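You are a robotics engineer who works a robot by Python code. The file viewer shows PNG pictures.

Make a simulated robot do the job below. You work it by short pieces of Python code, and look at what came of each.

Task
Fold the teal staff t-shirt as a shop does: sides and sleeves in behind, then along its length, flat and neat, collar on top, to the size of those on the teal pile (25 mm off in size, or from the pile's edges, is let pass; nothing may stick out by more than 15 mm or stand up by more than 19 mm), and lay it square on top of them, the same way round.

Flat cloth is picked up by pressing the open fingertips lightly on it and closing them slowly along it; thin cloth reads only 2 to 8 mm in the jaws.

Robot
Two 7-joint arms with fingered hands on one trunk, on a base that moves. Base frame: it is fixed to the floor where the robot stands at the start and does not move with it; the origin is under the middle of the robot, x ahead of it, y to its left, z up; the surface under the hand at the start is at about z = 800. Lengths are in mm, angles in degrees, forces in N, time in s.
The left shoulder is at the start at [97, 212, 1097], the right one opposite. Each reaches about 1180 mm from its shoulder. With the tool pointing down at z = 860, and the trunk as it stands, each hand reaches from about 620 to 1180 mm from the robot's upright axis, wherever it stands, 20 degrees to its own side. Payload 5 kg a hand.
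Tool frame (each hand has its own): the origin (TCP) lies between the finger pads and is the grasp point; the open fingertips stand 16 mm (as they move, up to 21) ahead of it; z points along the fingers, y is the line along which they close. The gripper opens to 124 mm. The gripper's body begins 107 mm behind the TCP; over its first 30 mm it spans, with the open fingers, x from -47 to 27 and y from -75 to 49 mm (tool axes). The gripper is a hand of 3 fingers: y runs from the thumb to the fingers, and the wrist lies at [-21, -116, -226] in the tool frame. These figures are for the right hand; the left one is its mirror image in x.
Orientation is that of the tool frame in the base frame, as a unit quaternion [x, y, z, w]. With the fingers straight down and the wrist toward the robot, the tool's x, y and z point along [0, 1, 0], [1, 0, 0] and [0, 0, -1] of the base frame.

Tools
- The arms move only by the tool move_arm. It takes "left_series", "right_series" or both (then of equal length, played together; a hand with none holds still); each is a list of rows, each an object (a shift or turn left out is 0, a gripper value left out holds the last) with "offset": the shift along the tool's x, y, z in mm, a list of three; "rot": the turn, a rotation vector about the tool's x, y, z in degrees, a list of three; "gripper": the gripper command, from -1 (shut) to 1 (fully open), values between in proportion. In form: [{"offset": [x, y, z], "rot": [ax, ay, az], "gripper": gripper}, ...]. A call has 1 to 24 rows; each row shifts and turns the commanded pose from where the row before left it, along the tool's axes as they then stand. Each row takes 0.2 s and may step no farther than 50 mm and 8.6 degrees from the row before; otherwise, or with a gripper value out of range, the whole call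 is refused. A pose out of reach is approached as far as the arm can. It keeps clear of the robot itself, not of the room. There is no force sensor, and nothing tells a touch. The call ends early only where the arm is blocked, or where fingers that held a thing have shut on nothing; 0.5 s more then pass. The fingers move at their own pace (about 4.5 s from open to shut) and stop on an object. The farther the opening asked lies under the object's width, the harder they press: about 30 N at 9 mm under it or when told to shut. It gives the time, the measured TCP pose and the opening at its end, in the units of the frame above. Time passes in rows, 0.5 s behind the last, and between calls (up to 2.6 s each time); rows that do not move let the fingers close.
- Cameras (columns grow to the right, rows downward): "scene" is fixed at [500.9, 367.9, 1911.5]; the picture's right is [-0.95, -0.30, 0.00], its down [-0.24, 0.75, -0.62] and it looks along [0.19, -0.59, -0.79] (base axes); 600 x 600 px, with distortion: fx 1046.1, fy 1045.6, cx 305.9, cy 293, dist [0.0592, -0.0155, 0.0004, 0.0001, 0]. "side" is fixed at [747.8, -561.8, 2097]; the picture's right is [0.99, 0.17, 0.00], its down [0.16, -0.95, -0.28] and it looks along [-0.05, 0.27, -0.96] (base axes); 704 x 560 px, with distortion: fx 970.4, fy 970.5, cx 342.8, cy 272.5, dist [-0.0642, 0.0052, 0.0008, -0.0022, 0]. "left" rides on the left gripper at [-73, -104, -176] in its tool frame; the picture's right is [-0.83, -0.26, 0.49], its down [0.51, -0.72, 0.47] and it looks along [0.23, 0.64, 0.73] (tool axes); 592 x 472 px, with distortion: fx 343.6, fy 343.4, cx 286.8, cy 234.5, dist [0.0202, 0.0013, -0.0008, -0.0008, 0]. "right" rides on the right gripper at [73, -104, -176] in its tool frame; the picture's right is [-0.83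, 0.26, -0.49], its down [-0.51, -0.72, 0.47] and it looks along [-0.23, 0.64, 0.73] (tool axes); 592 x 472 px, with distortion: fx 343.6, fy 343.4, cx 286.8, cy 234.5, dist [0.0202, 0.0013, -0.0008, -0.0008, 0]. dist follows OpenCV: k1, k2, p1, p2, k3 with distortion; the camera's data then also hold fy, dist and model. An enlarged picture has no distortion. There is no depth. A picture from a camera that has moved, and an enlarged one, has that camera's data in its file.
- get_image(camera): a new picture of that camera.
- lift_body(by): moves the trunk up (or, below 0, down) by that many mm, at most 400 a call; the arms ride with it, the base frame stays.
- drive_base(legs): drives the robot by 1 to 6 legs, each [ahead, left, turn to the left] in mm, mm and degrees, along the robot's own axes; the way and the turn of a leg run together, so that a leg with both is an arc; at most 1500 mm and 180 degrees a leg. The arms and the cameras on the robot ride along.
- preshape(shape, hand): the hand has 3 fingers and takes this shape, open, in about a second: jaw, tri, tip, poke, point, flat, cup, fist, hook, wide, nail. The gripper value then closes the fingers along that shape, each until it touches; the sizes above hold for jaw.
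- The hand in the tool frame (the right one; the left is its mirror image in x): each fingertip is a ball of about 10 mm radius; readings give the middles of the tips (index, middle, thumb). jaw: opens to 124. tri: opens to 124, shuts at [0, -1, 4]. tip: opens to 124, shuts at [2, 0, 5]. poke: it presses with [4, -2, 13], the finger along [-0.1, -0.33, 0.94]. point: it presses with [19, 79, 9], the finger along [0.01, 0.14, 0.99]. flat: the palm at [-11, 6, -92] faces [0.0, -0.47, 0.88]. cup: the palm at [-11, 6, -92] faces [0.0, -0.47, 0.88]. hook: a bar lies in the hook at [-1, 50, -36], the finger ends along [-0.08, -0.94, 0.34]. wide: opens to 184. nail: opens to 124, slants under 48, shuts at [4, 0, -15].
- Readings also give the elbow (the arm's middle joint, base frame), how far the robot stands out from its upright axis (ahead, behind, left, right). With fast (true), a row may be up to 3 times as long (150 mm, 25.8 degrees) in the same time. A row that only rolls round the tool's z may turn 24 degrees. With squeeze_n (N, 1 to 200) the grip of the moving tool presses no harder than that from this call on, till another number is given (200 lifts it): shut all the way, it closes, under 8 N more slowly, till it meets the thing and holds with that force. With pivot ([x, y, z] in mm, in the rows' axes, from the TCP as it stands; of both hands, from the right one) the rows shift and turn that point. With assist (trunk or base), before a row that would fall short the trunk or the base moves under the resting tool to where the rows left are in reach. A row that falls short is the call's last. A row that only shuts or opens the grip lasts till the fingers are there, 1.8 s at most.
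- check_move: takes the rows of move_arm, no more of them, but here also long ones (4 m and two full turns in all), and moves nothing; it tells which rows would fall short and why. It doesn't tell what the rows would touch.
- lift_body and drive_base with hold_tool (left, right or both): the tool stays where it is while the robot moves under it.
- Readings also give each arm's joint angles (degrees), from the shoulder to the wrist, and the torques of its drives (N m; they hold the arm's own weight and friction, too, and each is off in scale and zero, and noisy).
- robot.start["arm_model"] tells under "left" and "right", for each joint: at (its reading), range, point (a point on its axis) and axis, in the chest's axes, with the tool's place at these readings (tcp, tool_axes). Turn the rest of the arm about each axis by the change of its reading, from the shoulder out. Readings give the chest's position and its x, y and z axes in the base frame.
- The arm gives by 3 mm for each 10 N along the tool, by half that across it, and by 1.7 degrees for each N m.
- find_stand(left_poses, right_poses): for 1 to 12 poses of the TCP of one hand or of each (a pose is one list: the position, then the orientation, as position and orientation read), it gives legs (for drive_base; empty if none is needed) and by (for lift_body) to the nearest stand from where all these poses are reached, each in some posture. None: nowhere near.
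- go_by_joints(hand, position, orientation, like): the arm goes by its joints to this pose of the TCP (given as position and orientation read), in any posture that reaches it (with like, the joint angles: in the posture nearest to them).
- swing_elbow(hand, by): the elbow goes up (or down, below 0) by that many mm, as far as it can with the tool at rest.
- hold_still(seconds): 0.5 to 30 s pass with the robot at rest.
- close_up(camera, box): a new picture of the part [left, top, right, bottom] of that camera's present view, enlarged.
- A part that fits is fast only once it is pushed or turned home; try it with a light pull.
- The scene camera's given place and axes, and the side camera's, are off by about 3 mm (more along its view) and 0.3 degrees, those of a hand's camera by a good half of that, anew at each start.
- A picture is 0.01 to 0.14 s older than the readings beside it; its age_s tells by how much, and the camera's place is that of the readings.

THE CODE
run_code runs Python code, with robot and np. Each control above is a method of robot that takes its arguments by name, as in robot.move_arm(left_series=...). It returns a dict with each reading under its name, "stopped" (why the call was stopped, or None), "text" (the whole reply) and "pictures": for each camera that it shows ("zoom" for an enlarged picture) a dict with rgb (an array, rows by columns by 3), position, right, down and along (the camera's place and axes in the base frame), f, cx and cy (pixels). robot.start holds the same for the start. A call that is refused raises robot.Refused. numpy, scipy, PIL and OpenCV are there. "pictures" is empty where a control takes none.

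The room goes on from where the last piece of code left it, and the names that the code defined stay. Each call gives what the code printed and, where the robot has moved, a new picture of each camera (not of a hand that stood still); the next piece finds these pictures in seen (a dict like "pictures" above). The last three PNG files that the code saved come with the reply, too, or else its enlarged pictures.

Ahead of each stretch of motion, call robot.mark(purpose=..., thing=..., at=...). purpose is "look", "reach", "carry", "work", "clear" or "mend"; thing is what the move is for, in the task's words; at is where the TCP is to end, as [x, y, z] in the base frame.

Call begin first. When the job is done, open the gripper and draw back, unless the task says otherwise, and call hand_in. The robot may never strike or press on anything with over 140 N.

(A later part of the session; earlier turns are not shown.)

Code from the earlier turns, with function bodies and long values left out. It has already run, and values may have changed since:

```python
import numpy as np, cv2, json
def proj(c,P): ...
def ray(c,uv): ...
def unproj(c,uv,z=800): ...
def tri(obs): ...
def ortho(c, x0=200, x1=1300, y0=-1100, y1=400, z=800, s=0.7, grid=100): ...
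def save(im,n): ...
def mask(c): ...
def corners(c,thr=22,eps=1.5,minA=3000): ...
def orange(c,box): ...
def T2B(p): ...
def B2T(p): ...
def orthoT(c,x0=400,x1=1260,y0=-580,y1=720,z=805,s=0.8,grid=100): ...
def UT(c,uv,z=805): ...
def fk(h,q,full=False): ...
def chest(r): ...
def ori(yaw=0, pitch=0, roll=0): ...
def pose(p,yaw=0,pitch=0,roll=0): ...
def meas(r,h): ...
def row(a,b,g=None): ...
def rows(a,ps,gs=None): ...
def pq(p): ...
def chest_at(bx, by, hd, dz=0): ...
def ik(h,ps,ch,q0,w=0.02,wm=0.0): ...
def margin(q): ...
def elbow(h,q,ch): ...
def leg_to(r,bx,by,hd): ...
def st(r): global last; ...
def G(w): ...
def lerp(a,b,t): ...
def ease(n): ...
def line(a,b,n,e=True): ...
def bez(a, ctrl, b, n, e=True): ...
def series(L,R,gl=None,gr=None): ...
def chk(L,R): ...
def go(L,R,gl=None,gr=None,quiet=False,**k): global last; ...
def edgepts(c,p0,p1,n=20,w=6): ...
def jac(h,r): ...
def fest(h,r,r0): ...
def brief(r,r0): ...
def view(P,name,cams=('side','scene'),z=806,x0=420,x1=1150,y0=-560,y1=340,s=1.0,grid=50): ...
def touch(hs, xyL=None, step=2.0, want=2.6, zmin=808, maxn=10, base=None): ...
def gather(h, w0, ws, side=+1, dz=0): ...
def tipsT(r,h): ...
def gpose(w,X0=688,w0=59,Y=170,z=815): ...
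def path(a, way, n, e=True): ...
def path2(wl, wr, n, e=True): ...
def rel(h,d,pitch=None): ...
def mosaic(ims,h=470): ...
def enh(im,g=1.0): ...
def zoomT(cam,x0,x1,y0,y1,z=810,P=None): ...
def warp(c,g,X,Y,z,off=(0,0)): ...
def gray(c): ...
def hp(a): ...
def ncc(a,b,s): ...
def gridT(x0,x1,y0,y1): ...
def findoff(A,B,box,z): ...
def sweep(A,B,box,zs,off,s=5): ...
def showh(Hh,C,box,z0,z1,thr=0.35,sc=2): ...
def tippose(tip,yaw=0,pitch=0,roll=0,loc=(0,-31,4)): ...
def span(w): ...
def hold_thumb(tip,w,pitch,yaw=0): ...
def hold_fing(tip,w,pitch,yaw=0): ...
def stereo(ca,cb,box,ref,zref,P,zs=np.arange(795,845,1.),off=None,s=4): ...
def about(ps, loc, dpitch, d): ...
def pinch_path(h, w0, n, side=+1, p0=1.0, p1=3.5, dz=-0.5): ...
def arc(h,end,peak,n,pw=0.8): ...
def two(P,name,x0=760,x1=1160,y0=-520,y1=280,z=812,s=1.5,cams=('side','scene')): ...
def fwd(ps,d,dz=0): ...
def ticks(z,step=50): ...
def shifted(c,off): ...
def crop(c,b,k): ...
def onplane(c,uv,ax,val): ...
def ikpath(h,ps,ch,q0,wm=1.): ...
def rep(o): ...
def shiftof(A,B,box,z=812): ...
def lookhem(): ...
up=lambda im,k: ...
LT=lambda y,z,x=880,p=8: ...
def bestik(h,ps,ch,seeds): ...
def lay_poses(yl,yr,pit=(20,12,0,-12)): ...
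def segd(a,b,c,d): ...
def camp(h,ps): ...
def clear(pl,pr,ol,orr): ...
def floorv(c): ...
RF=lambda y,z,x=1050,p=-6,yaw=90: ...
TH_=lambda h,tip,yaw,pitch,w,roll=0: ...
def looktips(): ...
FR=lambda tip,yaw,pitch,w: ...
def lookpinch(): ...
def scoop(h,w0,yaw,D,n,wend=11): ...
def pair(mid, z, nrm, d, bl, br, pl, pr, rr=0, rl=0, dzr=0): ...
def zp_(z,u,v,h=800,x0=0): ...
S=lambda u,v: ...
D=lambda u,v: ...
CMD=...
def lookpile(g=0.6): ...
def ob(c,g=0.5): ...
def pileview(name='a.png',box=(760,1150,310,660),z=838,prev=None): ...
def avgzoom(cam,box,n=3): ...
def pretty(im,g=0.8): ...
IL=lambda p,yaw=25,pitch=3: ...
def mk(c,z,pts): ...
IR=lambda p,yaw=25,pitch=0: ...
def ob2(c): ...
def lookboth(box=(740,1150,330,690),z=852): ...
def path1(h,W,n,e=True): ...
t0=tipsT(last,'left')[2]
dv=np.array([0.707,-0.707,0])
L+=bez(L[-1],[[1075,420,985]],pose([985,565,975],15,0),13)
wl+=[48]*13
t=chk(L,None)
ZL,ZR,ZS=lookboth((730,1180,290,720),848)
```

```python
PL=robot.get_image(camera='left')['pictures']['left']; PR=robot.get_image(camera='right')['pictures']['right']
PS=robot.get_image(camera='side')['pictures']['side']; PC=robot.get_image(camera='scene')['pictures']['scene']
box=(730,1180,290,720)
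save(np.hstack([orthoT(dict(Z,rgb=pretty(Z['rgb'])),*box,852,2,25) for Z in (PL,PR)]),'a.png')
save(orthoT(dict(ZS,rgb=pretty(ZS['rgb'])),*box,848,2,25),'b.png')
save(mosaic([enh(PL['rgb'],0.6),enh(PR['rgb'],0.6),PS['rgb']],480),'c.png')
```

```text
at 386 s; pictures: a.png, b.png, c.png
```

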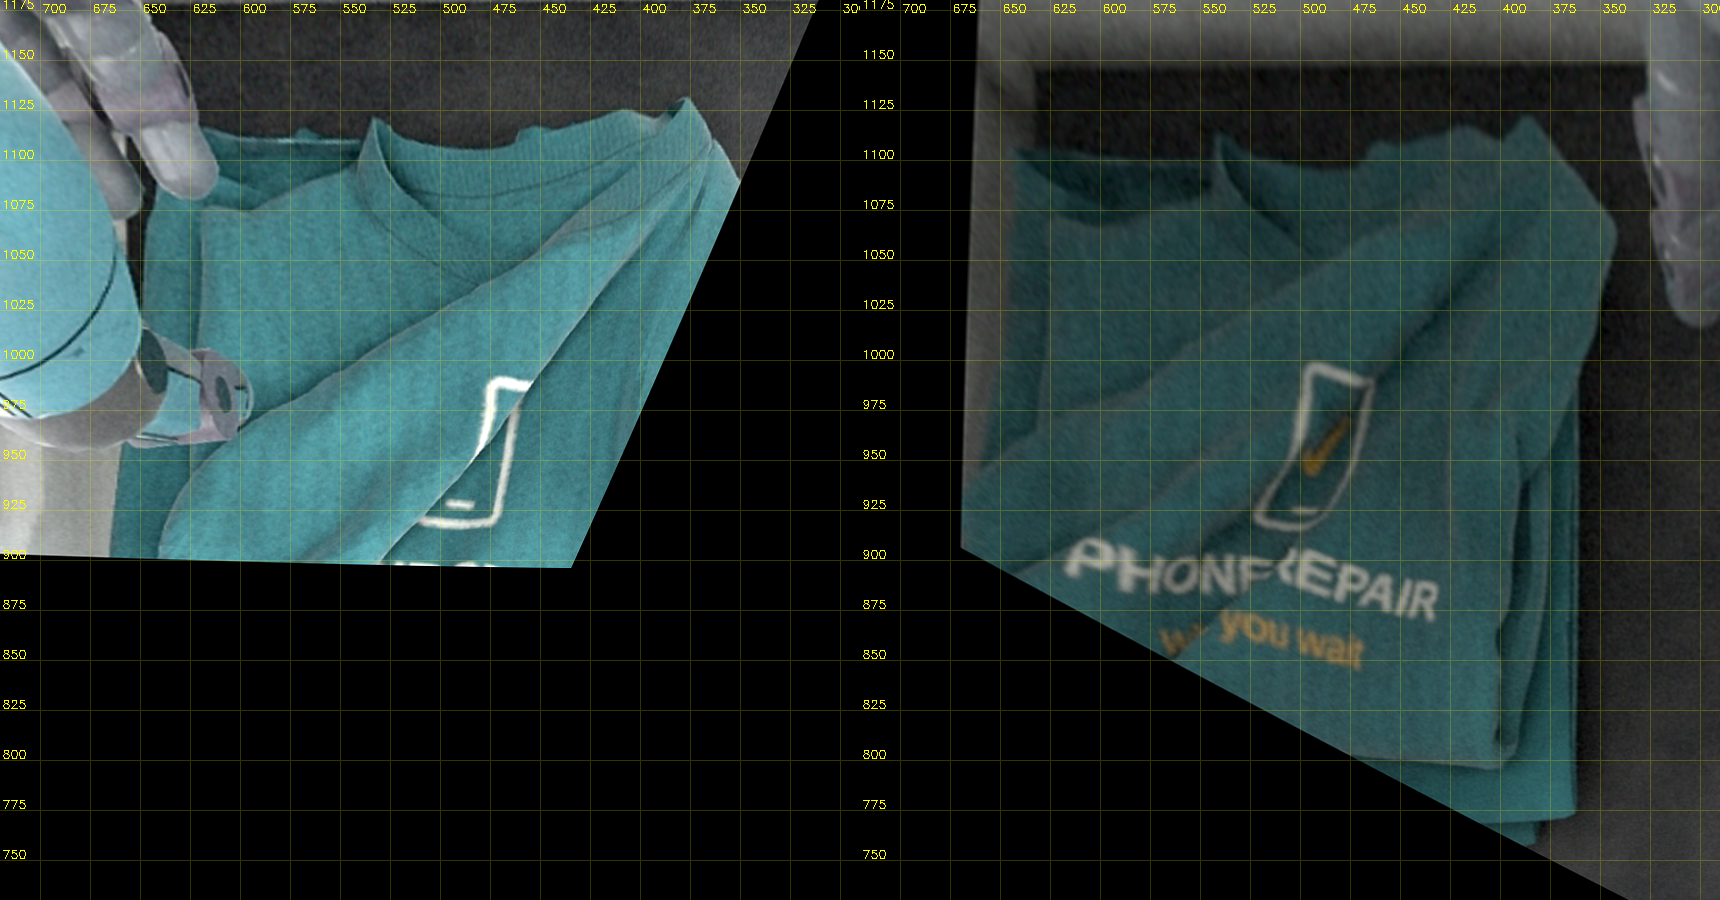

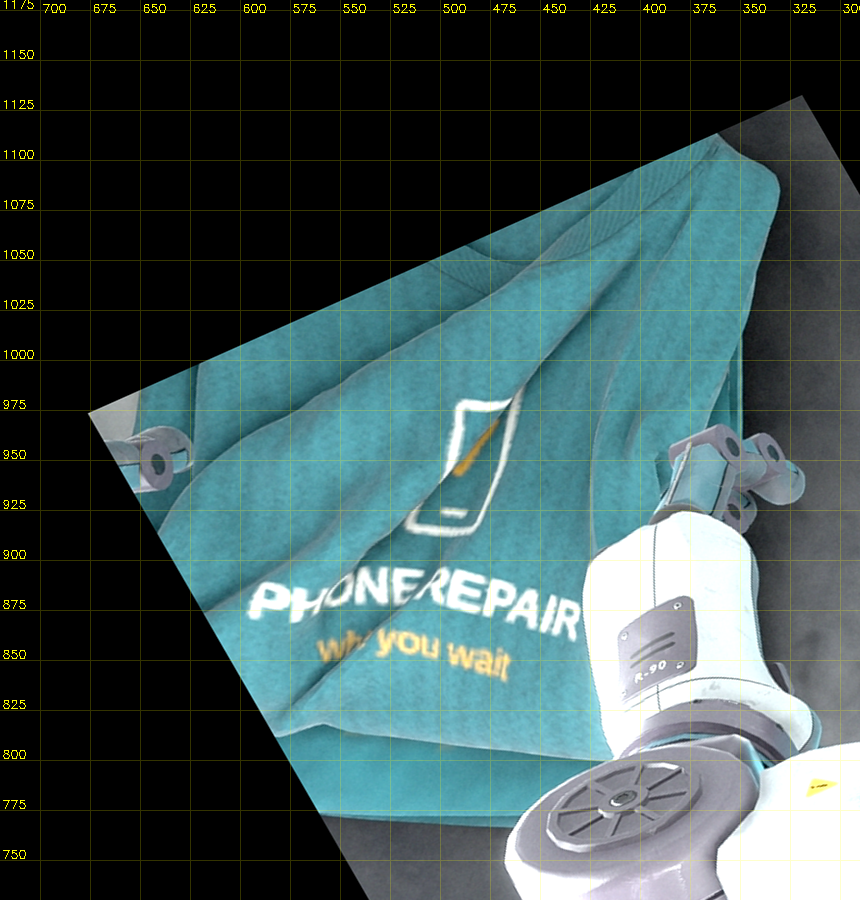

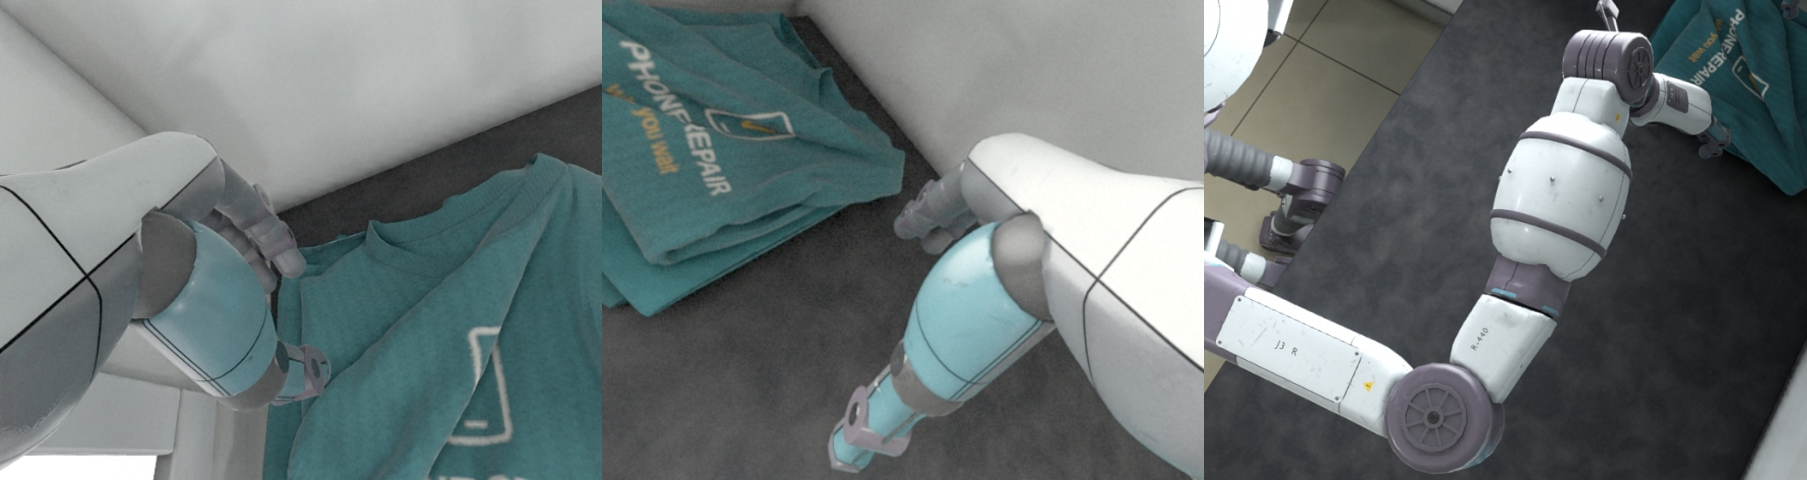

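```python
ch=(np.array(last['chest position']),None)
print([k for k in last.keys()])
print([ (j['range']) for j in robot.start['arm_model']['right']['joints']] if 'joints' in robot.start['arm_model']['right'] else robot.start['arm_model']['right'].keys())
chn=chest_at(183,-108,18.8,-2.7)
for yaw,p in ((25,12),(35,12),(45,12)):
    W=[TH_('right',(815,424,900),yaw,p,117),TH_('right',(815,424,862),yaw,p,117),TH_('right',(799,390,862),yaw,p,117)]
    print(yaw,p,[np.round(B2T(w[0])).tolist() for w in W]); rep(ikpath('right',W,chn,last['right_joint angles']))
Rr=path1('right',[TH_('right',(815,400,950),28,8,117),TH_('right',(815,424,900),30,12,117)],8)
chk(None,Rr)
ZR2=avgzoom('right',[0,170,200,330]); save(pretty(ZR2['rgb']),'a.png')
```

```text
['stopped', 'text', 'time', 'left_position', 'left_orientation', 'left_gripper_width', 'left_shape', 'left_fingertips', 'left_joint angles', 'left_joint torques', 'left_elbow', 'right_position', 'right_orientation', 'right_gripper_width', 'right_shape', 'right_fingertips', 'right_joint angles', 'right_joint torques', 'right_elbow', "left joints allow a turn about the tool's z of", 'trunk travel left (down, up)', 'robot x, y, heading', 'stands out', 'chest position', 'chest axes', 'pictures']
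dict_keys(['at', 'range', 'point', 'axis', 'slides', 'tcp', 'tool_axes'])
25 12 [[875.0, 452.0, 918.0], [875.0, 452.0, 880.0], [859.0, 418.0, 880.0]]
     [128, -2, -90, 79, 44, -78, 80] m 21 e 0.0 elbow [778, -76, 1113] wrist [739, 365, 1115]
     [124, -2, -90, 79, 41, -78, 80] m 21 e 0.0 elbow [778, -76, 1082] wrist [739, 365, 1077]
     [124, 2, -90, 87, 40, -81, 83] m 25 e 0.0 elbow [791, -107, 1080] wrist [723, 331, 1077]
35 12 [[870.0, 462.0, 918.0], [870.0, 462.0, 880.0], [854.0, 428.0, 880.0]]
     [127, 0, -89, 80, 45, -72, 71] m 23 e 0.0 elbow [784, -89, 1102] wrist [751, 353, 1115]
     [122, 0, -88, 80, 41, -72, 71] m 23 e 0.0 elbow [783, -89, 1068] wrist [751, 353, 1077]
     [121, 4, -87, 88, 39, -75, 73] m 27 e 0.0 elbow [795, -120, 1061] wrist [735, 319, 1077]
45 12 [[862.0, 471.0, 918.0], [862.0, 471.0, 880.0], [846.0, 437.0, 880.0]]
     [125, 1, -87, 80, 48, -65, 61] m 24 e 0.0 elbow [788, -99, 1093] wrist [764, 343, 1115]
     [121, 1, -86, 80, 43, -65, 61] m 24 e 0.0 elbow [787, -99, 1058] wrist [764, 343, 1077]
     [120, 5, -85, 88, 41, -68, 63] m 28 e 0.0 elbow [797, -130, 1047] wrist [748, 309, 1077]
every row is in reach
right fingertips at the last pose, as now bent (base frame): [[1044.0, 148.0, 929.0], [1050.0, 124.0, 928.0], [908.0, 115.0, 901.0]]
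at 390 s; pictures: scene, side, a.png
```

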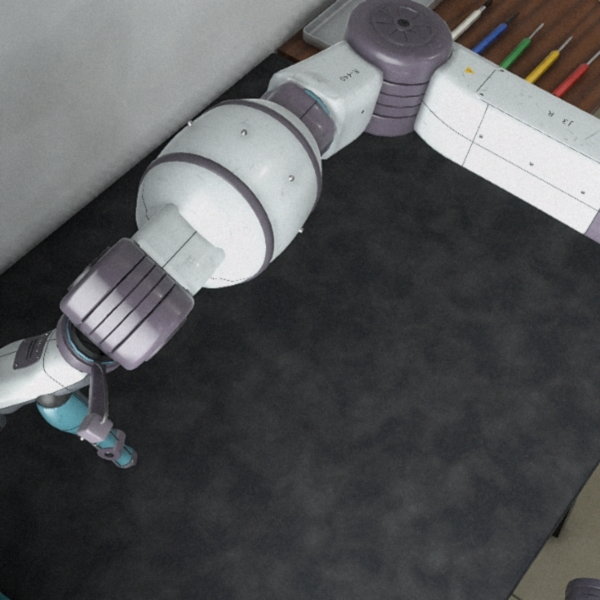

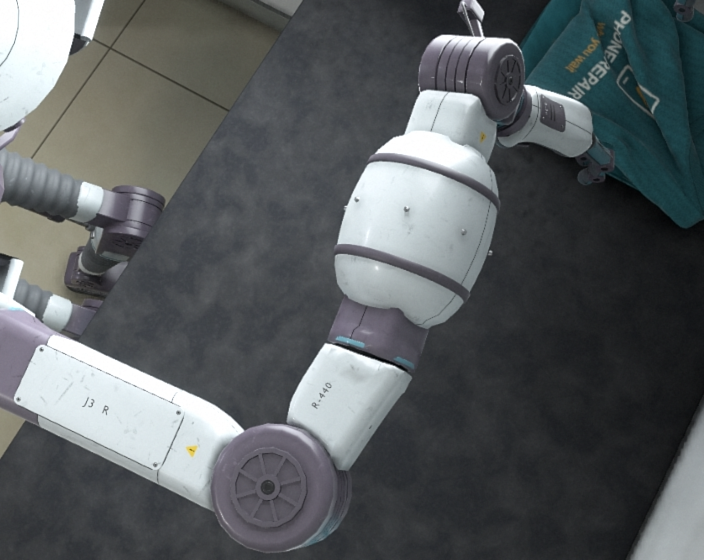

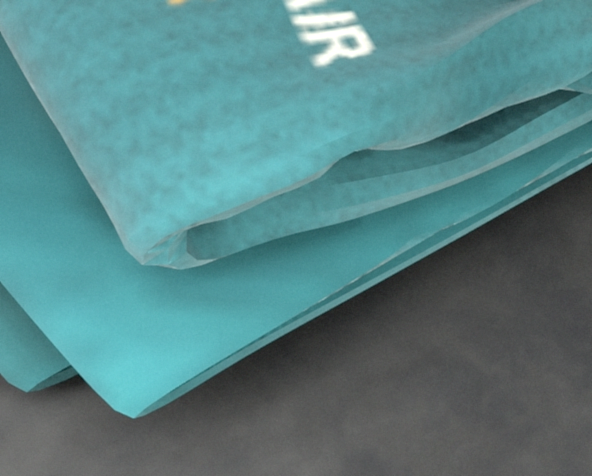

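```python
tg=TH_('right',(814,420,882),30,12,117)
robot.mark(purpose='reach',thing='teal staff t-shirt, right corner of the fold',at=np.round(tg[0]).tolist())
Rr=path1('right',[TH_('right',(812,385,950),28,6,117),TH_('right',(814,420,905),30,12,117),tg],9)
r=go(None,Rr)
print(tipsT(r,'right'))
rfree=r
bR={'right':meas(last,'right')[0][2]-CMD['right'][0][2]}
r=go(None,line(CMD['right'],TH_('right',(814,420,866),30,12,117),2),quiet=True)
print(meas(r,'right')[0][2]-CMD['right'][0][2]-bR['right'])
touch(['right'],step=2.5,want=2.4,zmin=868,base=bR)
print(tipsT(last,'right'),np.round(fest('right',last,rfree),1))
P0=lookpile()
```

```text
t 393.4 stopped None base [183.0, -108.0] 18.8 chest z 1106.5
  left [985.4, 564.9, 975.5] ypr [14.9, -0.2, 0.1] w 46.7 q [141.0, 47.0, -102.0, 70.0, 87.0, -57.0, 22.0]
     tips [[-7.5, 34.0, 5.1], [16.1, 34.3, 5.1], [-0.2, -35.5, 3.5]] tq [39.33, -4.52, 19.64, -6.14, 0.37, 2.0, -0.59]
  right [872.2, 453.1, 900.1] ypr [30.1, -11.9, -0.2] w 117.8 q [128.0, -0.0, -93.0, 81.0, 45.0, -74.0, 78.0]
     tips [[9.2, 70.4, 3.7], [-16.1, 72.0, 4.9], [0.4, -71.9, 2.2]] tq [51.59, 1.5, 11.91, -0.05, -2.06, 0.14, 0.35]
  lag {'left': [0.4, -0.1, 0.5], 'right': [0.4, -0.2, -0.2]}
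[[927.8 496.  910.9]
 [942.1 475.  910.2]
 [811.5 418.4 883.1]]
-0.3000000000000682
{'right': (np.float64(881.8), np.float64(881.2), np.float64(-1.6))}
{'right': (np.float64(879.3), np.float64(879.4), np.float64(-1.4))}
{'right': (np.float64(876.8), np.float64(876.6), np.float64(-2.0))}
{'right': (np.float64(874.3), np.float64(875.1), np.float64(0.4))}
{'right': (np.float64(872.6), np.float64(873.6), np.float64(2.0))}
{'right': (np.float64(871.1), np.float64(872.4), np.float64(1.5))}
{'right': (np.float64(869.9), np.float64(872.0), np.float64(4.0))}
[[927.2 495.3 882.2]
 [941.5 474.3 881.5]
 [814.  419.9 857.5]] [-0.9 -3.7  5.1]
at 402 s; pictures: scene, right, side, a.png, b.png
```

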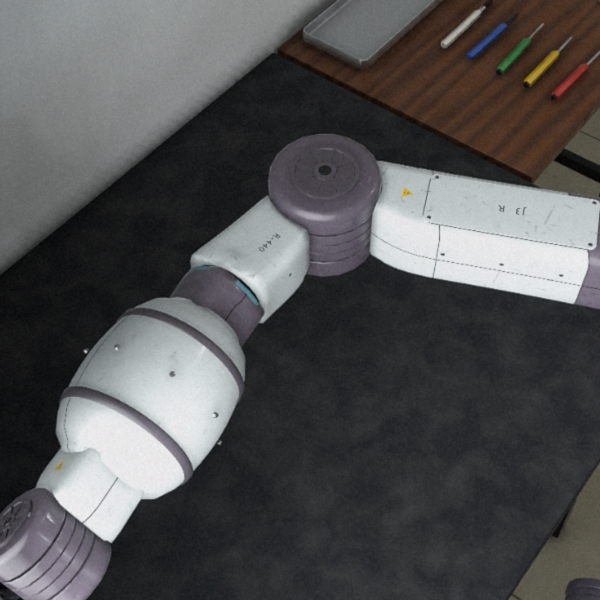

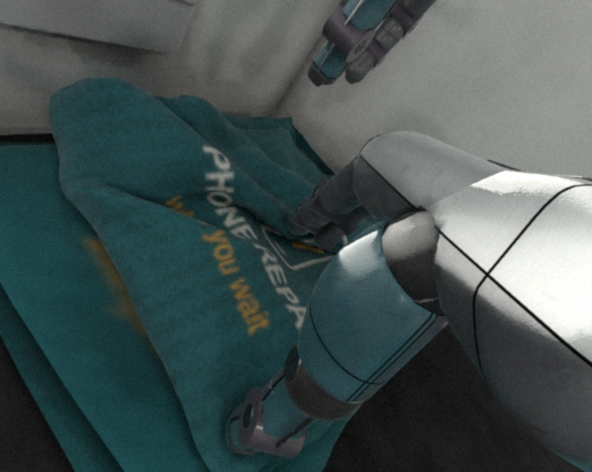

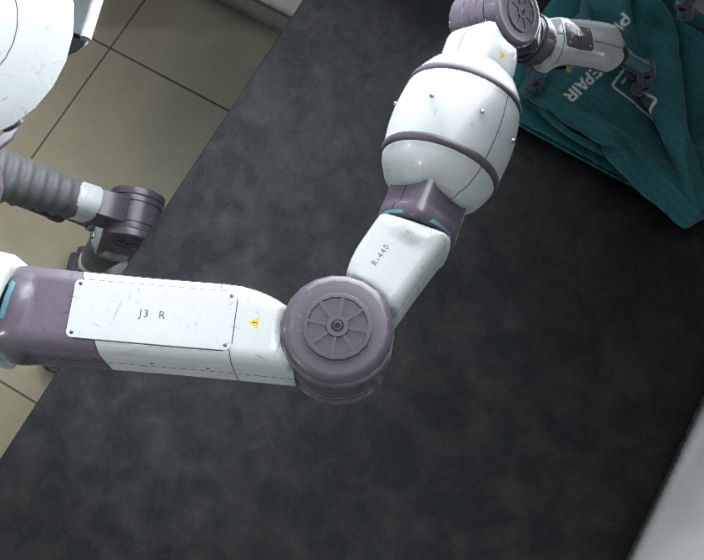

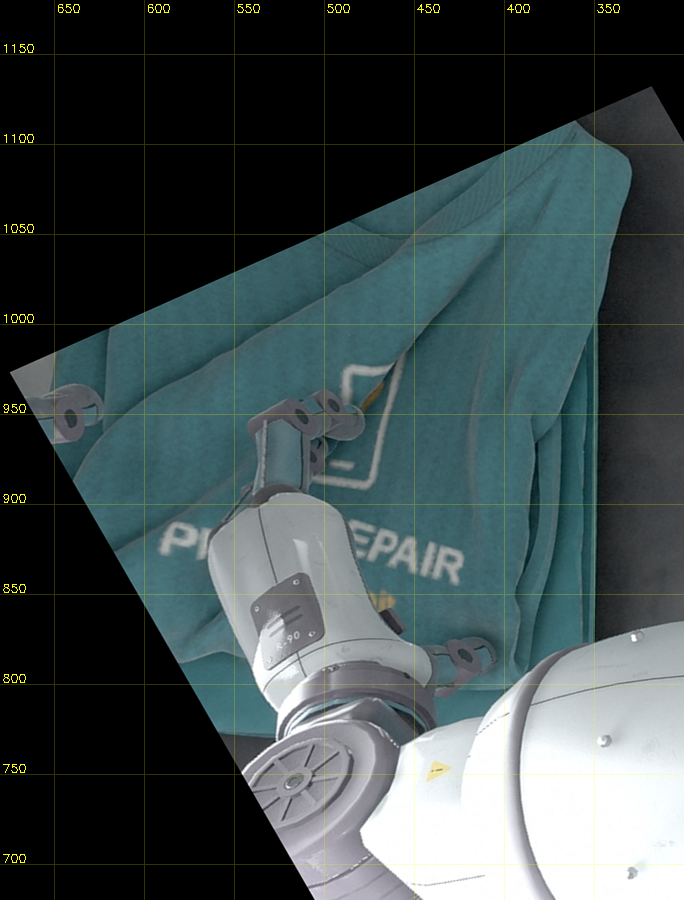

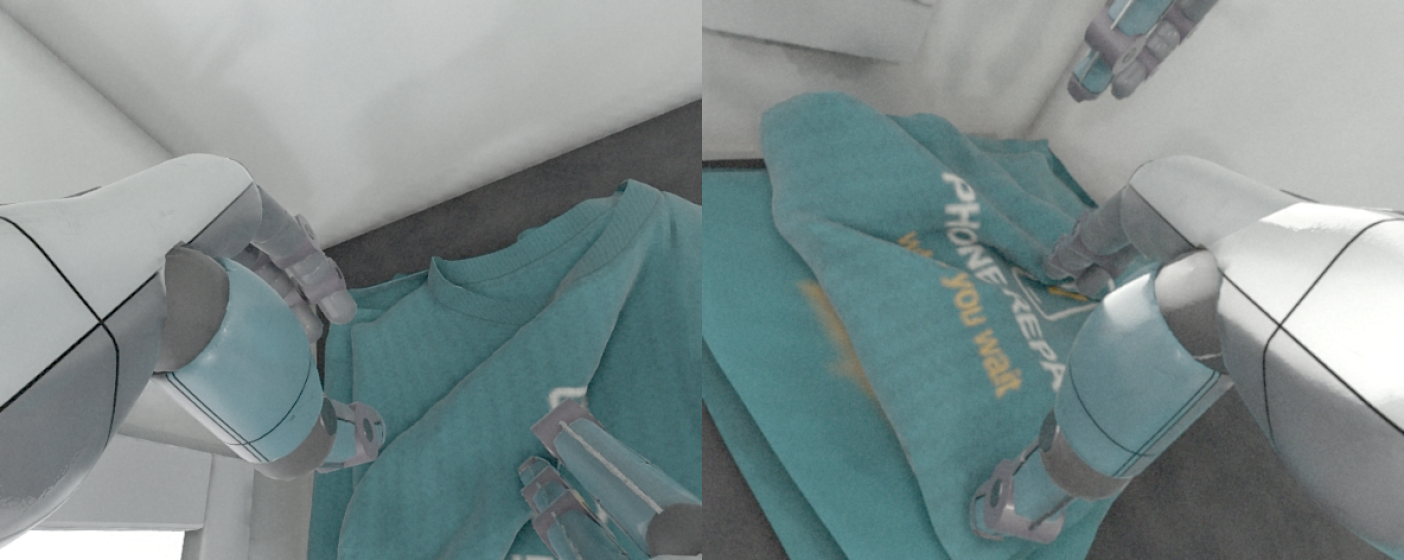

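```python
tg=rel('right',(-14,-28,0))
robot.mark(purpose='work',thing='teal staff t-shirt, slide the fold square on the pile',at=np.round(tg[0]).tolist())
r=go(None,line(CMD['right'],tg,7))
print(tipsT(last,'right'),np.round(fest('right',last,rfree),1))
P1=lookpile()
save(np.hstack([orthoT(dict(P['zoom'],rgb=enh(P['zoom']['rgb'],0.6)),730,1150,290,700,850,2,25) for P in (P0,P1)]),'a.png')
save(np.hstack([orthoT(dict(P['left'],rgb=enh(P['left']['rgb'],0.6)),880,1150,290,700,850,2,25) for P in (P0,P1)]),'c.png')
```

```text
t 405.2 stopped None base [183.0, -108.0] 18.8 chest z 1106.6
  left [985.4, 564.7, 975.3] ypr [14.9, -0.1, 0.1] w 46.7 q [141.0, 47.0, -102.0, 70.0, 87.0, -57.0, 22.0]
     tips [[-7.5, 34.0, 5.1], [16.1, 34.3, 5.1], [-0.2, -35.5, 3.5]] tq [41.94, -5.67, 19.65, -8.29, 0.18, 2.03, -0.46]
  right [858.4, 424.3, 869.4] ypr [30.1, -11.9, -0.1] w 110.9 q [127.0, 3.0, -95.0, 88.0, 43.0, -74.0, 82.0]
     tips [[9.2, 70.4, 3.7], [-16.1, 72.0, 4.9], [0.6, -66.3, 1.5]] tq [51.34, -0.06, 12.36, 0.2, -2.15, 0.2, 0.41]
  lag {'left': [0.4, -0.3, 0.3], 'right': [0.7, -1.0, -0.5]}
[[914.1 467.2 880.3]
 [928.3 446.2 879.5]
 [802.2 392.5 854.3]] [ 0.5 -0.7 -0.2]
at 407 s; pictures: scene, right, side, b.png, a.png, c.png
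```

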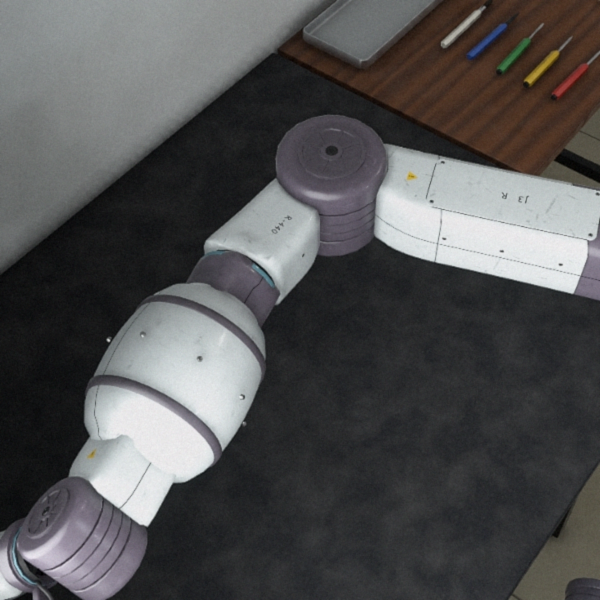

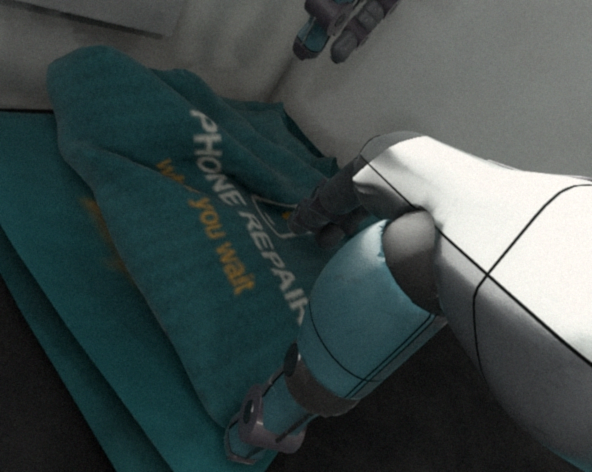

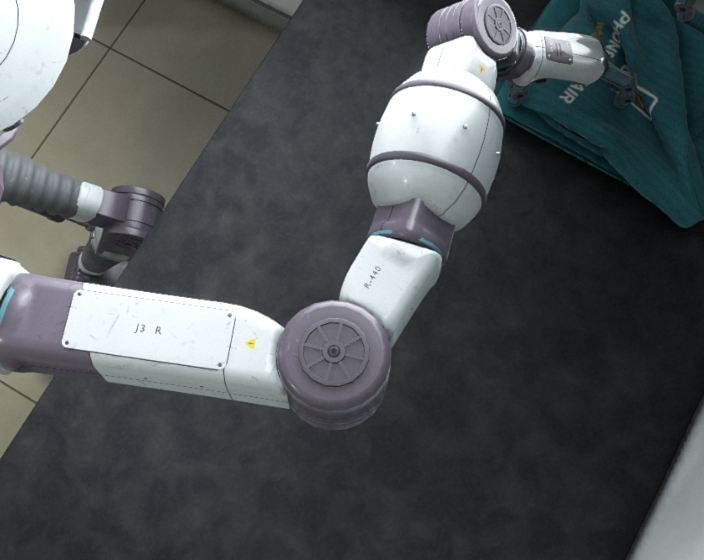

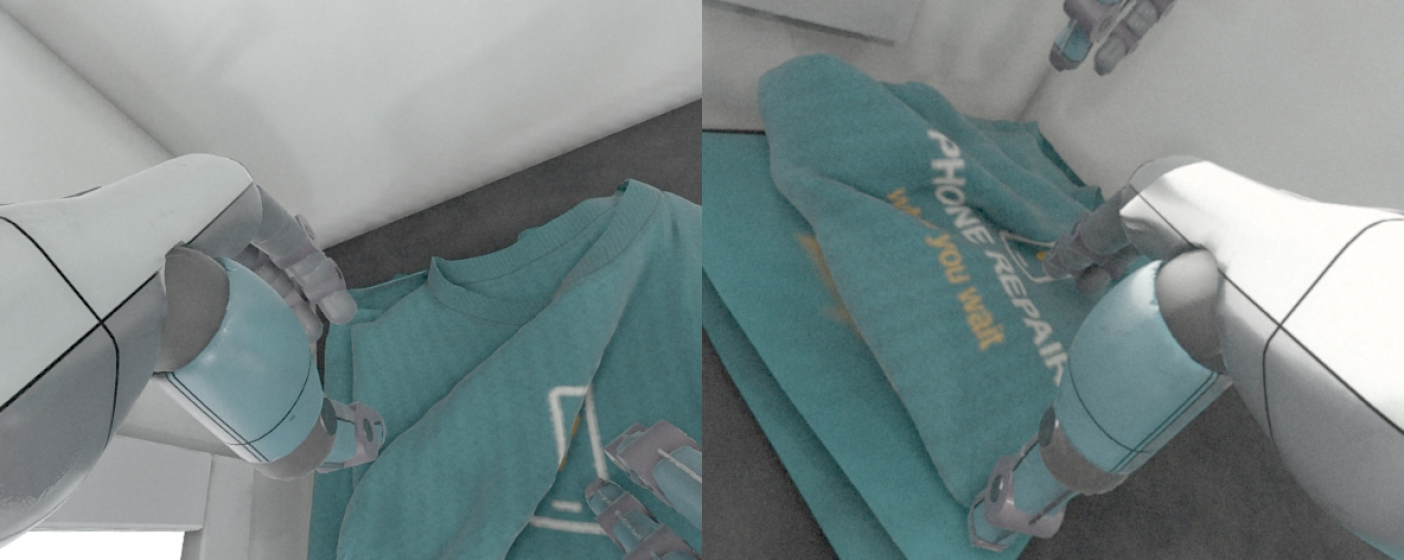

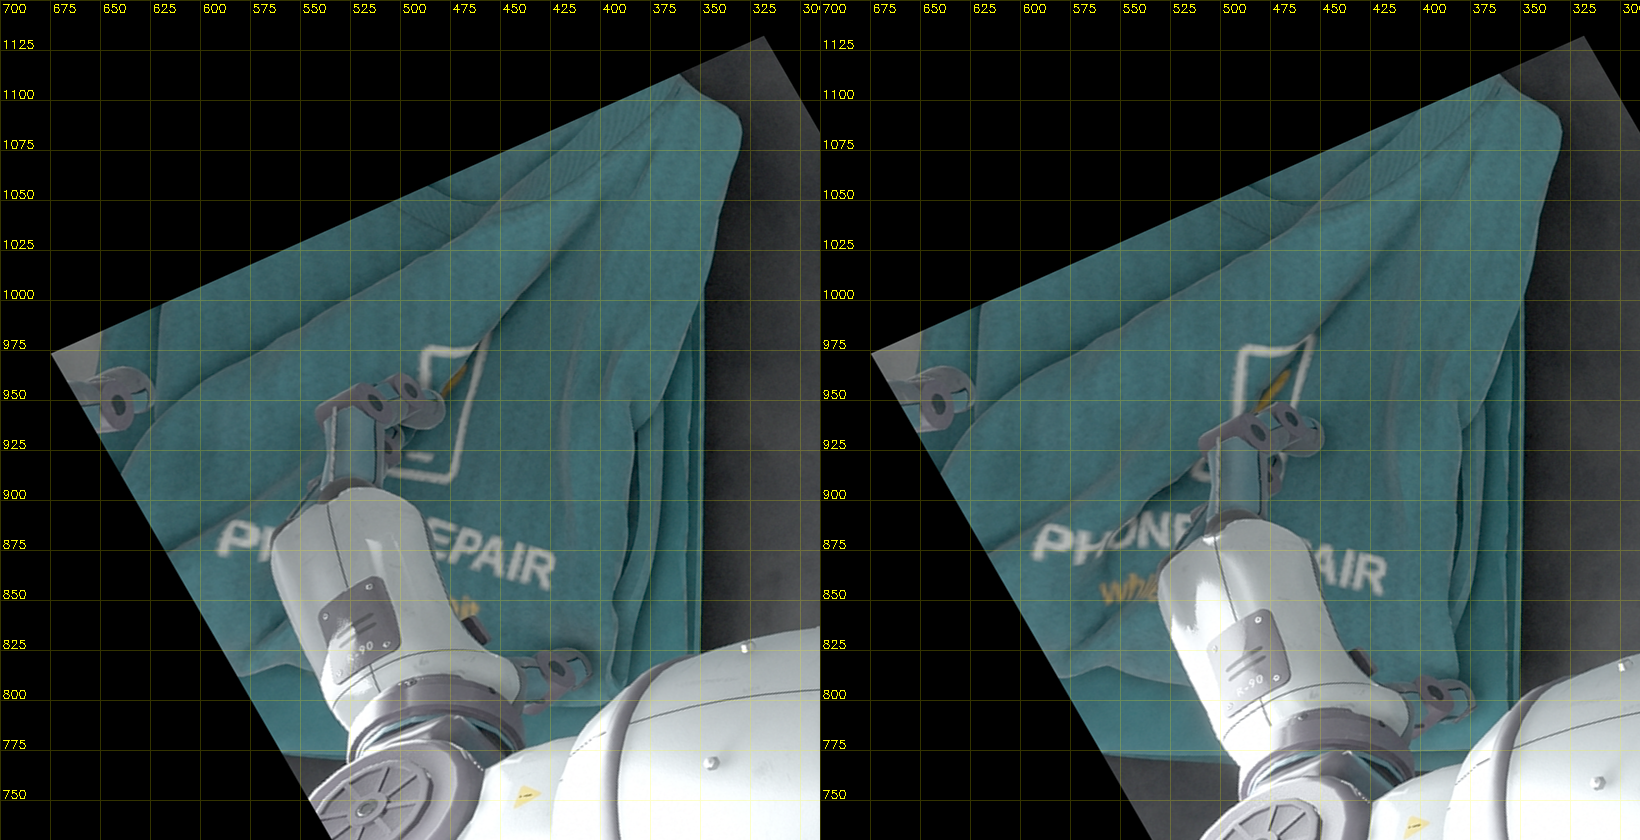

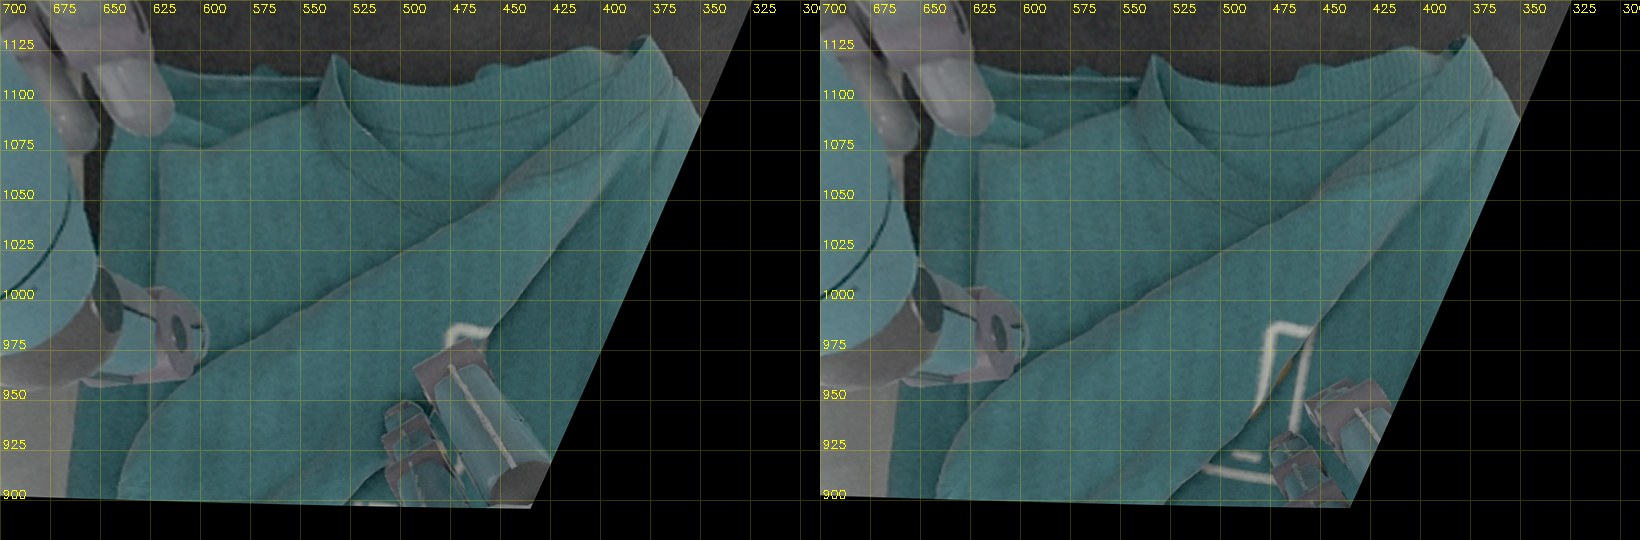

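```python
A=P0['right'];B=P1['right']
save(mosaic([cv2.resize(pretty(A['rgb'][30:300,20:320]),None,fx=3,fy=3,interpolation=cv2.INTER_CUBIC),cv2.resize(pretty(B['rgb'][0:270,20:320]),None,fx=3,fy=3,interpolation=cv2.INTER_CUBIC)],810),'a.png')
print(B2T(np.array(last['left_elbow'])),B2T(np.array(last['right_elbow'])),B2T(np.array(B['position'])))
for ua,ub in (((51,97),(47,67)),((95,79),(96,45)),((60,185),(58,150))):
    p,e=tri([(A,ua),(B,ub)]); print(np.round(B2T(p)),e)
for yaw in (20,30,40):
    W=[pose([900,580,970],yaw,0),pose([810,600,950],yaw,0),pose([835,625,870],yaw,5),pose([795,595,870],yaw,5)]
    print(yaw); rep(ikpath('left',W,chn,last['left_joint angles']))
```

```text
[ 425.24138974  544.20765379 1176.9       ] [ 798.10202678 -110.08798684 1101.        ] [ 702.13124515  418.05814737 1020.9       ]
[830. 649. 866.] [array([-2. , -0.3]), array([1.9, 0.4])]
[824. 600. 916.] [array([2.2, 0.6]), array([-2. , -0.7])]
[817. 602. 837.] [array([-0.7, -0.1]), array([0.7, 0.1])]
20
     [134, 58, -89, 84, 76, -65, 30] m 36 e 0.0 elbow [346, 581, 1133] wrist [784, 560, 1195]
     [127, 69, -82, 95, 74, -67, 30] m 43 e 0.0 elbow [257, 601, 1103] wrist [694, 580, 1175]
     [117, 69, -80, 93, 67, -55, 31] m 51 e 0.0 elbow [258, 600, 1069] wrist [701, 599, 1085]
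     [114, 74, -77, 102, 64, -56, 36] m 42 e 0.0 elbow [219, 602, 1067] wrist [661, 569, 1085]
30
     [134, 58, -90, 86, 70, -69, 43] m 36 e 0.0 elbow [352, 579, 1136] wrist [789, 541, 1195]
     [127, 69, -83, 97, 68, -71, 42] m 43 e 0.0 elbow [263, 600, 1105] wrist [699, 561, 1175]
     [118, 68, -81, 95, 59, -60, 45] m 49 e 0.0 elbow [265, 599, 1070] wrist [707, 576, 1085]
     [115, 73, -78, 104, 57, -62, 49] m 40 e 0.0 elbow [228, 602, 1068] wrist [667, 546, 1085]
40
     [135, 56, -91, 86, 65, -74, 54] m 35 e 0.0 elbow [361, 575, 1140] wrist [798, 522, 1195]
     [129, 67, -84, 98, 63, -76, 54] m 39 e 0.0 elbow [273, 598, 1109] wrist [708, 542, 1175]
     [119, 67, -82, 96, 53, -66, 57] m 48 e 0.0 elbow [277, 598, 1073] wrist [718, 555, 1085]
     [116, 71, -79, 105, 52, -69, 61] m 39 e 0.0 elbow [242, 601, 1069] wrist [678, 525, 1085]
at 407 s; pictures: a.png
```

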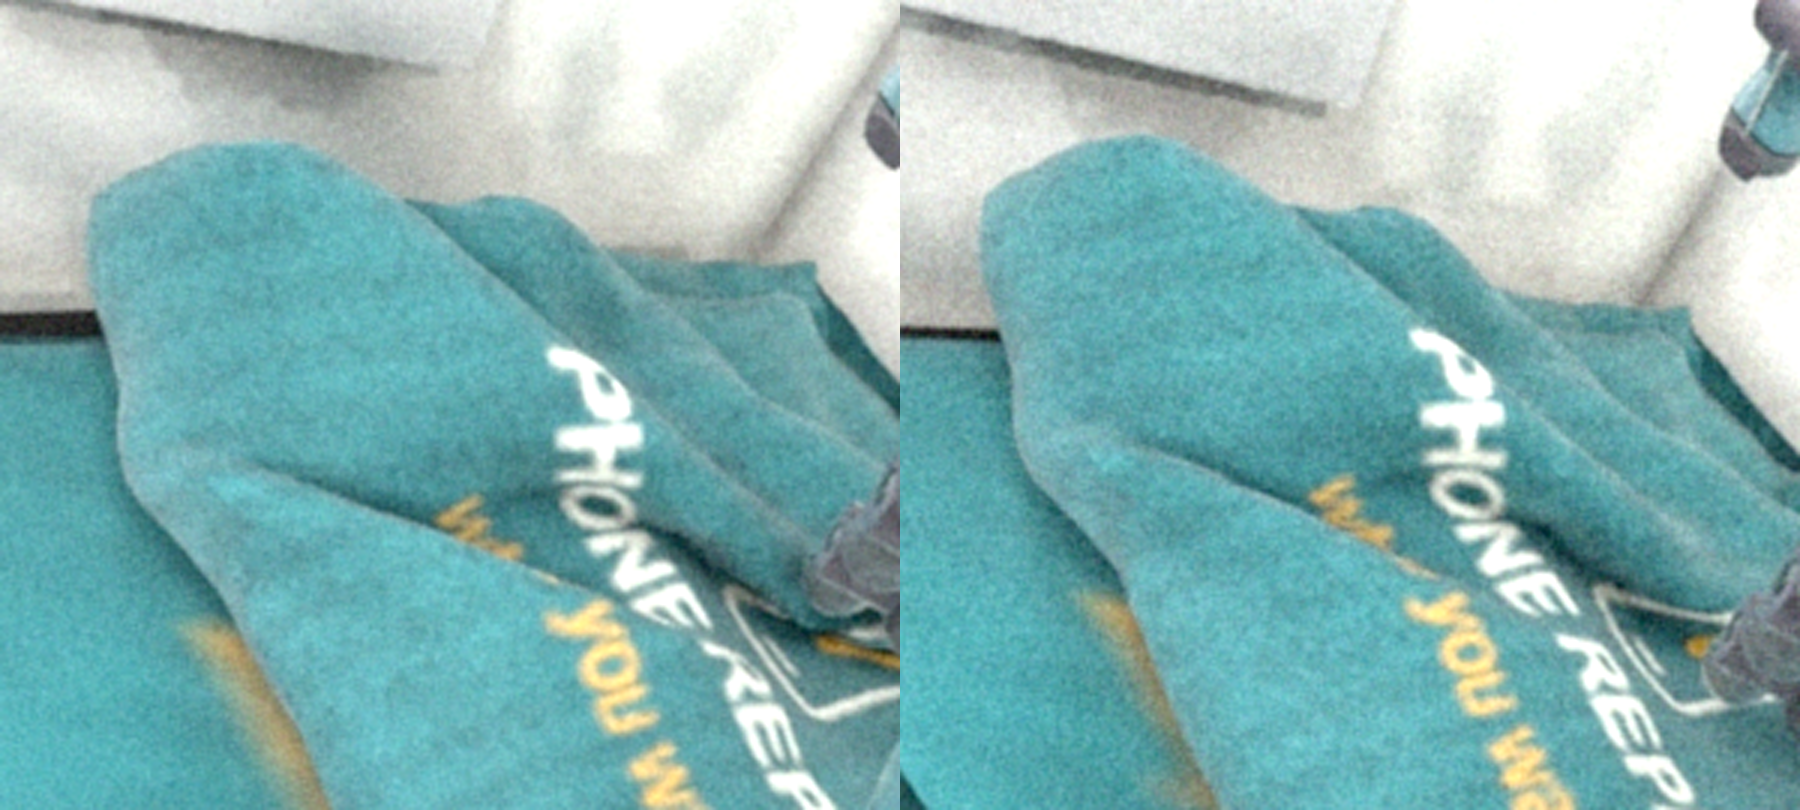

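```python
tl=pose([835,592,970],25,0); tr=TH_('right',(780,410,895),20,6,30)
robot.mark(purpose='reach',thing='teal staff t-shirt, both corners of the fold',at=np.round(tl[0]).tolist())
L=path1('left',[pose([900,580,975],21,0),tl],14)
Rr=path1('right',[rel('right',(0,0,26)),tr],14)
t=chk(L,Rr)
if 'every row' in t:
    r=go(L,Rr,gl=None,gr=30)
    print(B2T(np.array(last['left_elbow'])),tipsT(last,'right'))
    P2=lookpile()
    save(np.hstack([orthoT(dict(P2[c],rgb=pretty(P2[c]['rgb'])),730,1150,290,720,852,2,25) for c in ('left','right')]),'c.png')
```

```text
every row is in reach
left fingertips at the last pose, as now bent (base frame): [[1023.0, 262.0, 965.0], [1020.0, 286.0, 965.0], [953.0, 264.0, 967.0]]
right fingertips at the last pose, as now bent (base frame): [[969.0, 124.0, 905.0], [971.0, 99.0, 904.0], [827.0, 115.0, 892.0]]
t 411.9 stopped None base [183.0, -108.0] 18.8 chest z 1106.7
  left [835.8, 591.5, 970.4] ypr [25.1, 0.0, -0.2] w 46.7 q [146.0, 66.0, -105.0, 94.0, 77.0, -63.0, 39.0]
     tips [[-7.5, 34.0, 5.1], [16.1, 34.3, 5.1], [-0.2, -35.5, 3.5]] tq [29.07, -9.06, 21.19, -5.1, -0.07, 1.5, -0.41]
  right [804.4, 418.1, 901.6] ypr [20.3, -6.2, -0.0] w 28.3 q [129.0, -1.0, -92.0, 88.0, 50.0, -88.0, 90.0]
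     tips [[9.0, 25.5, 5.6], [-16.0, 24.7, 5.1], [-0.2, -25.4, 3.8]] tq [50.99, 1.2, 12.89, -0.85, -1.9, 0.12, 0.38]
  lag {'left': [0.8, -0.5, 0.4], 'right': [1.0, -0.5, -0.0]}
[ 280.28371381  593.27181778 1167.1       ] [[825.6 435.5 898.8]
 [833.5 411.8 899.2]
 [781.2 409.3 895.1]]
at 412 s; pictures: scene, right, left, side, a.png, b.png, c.png
```

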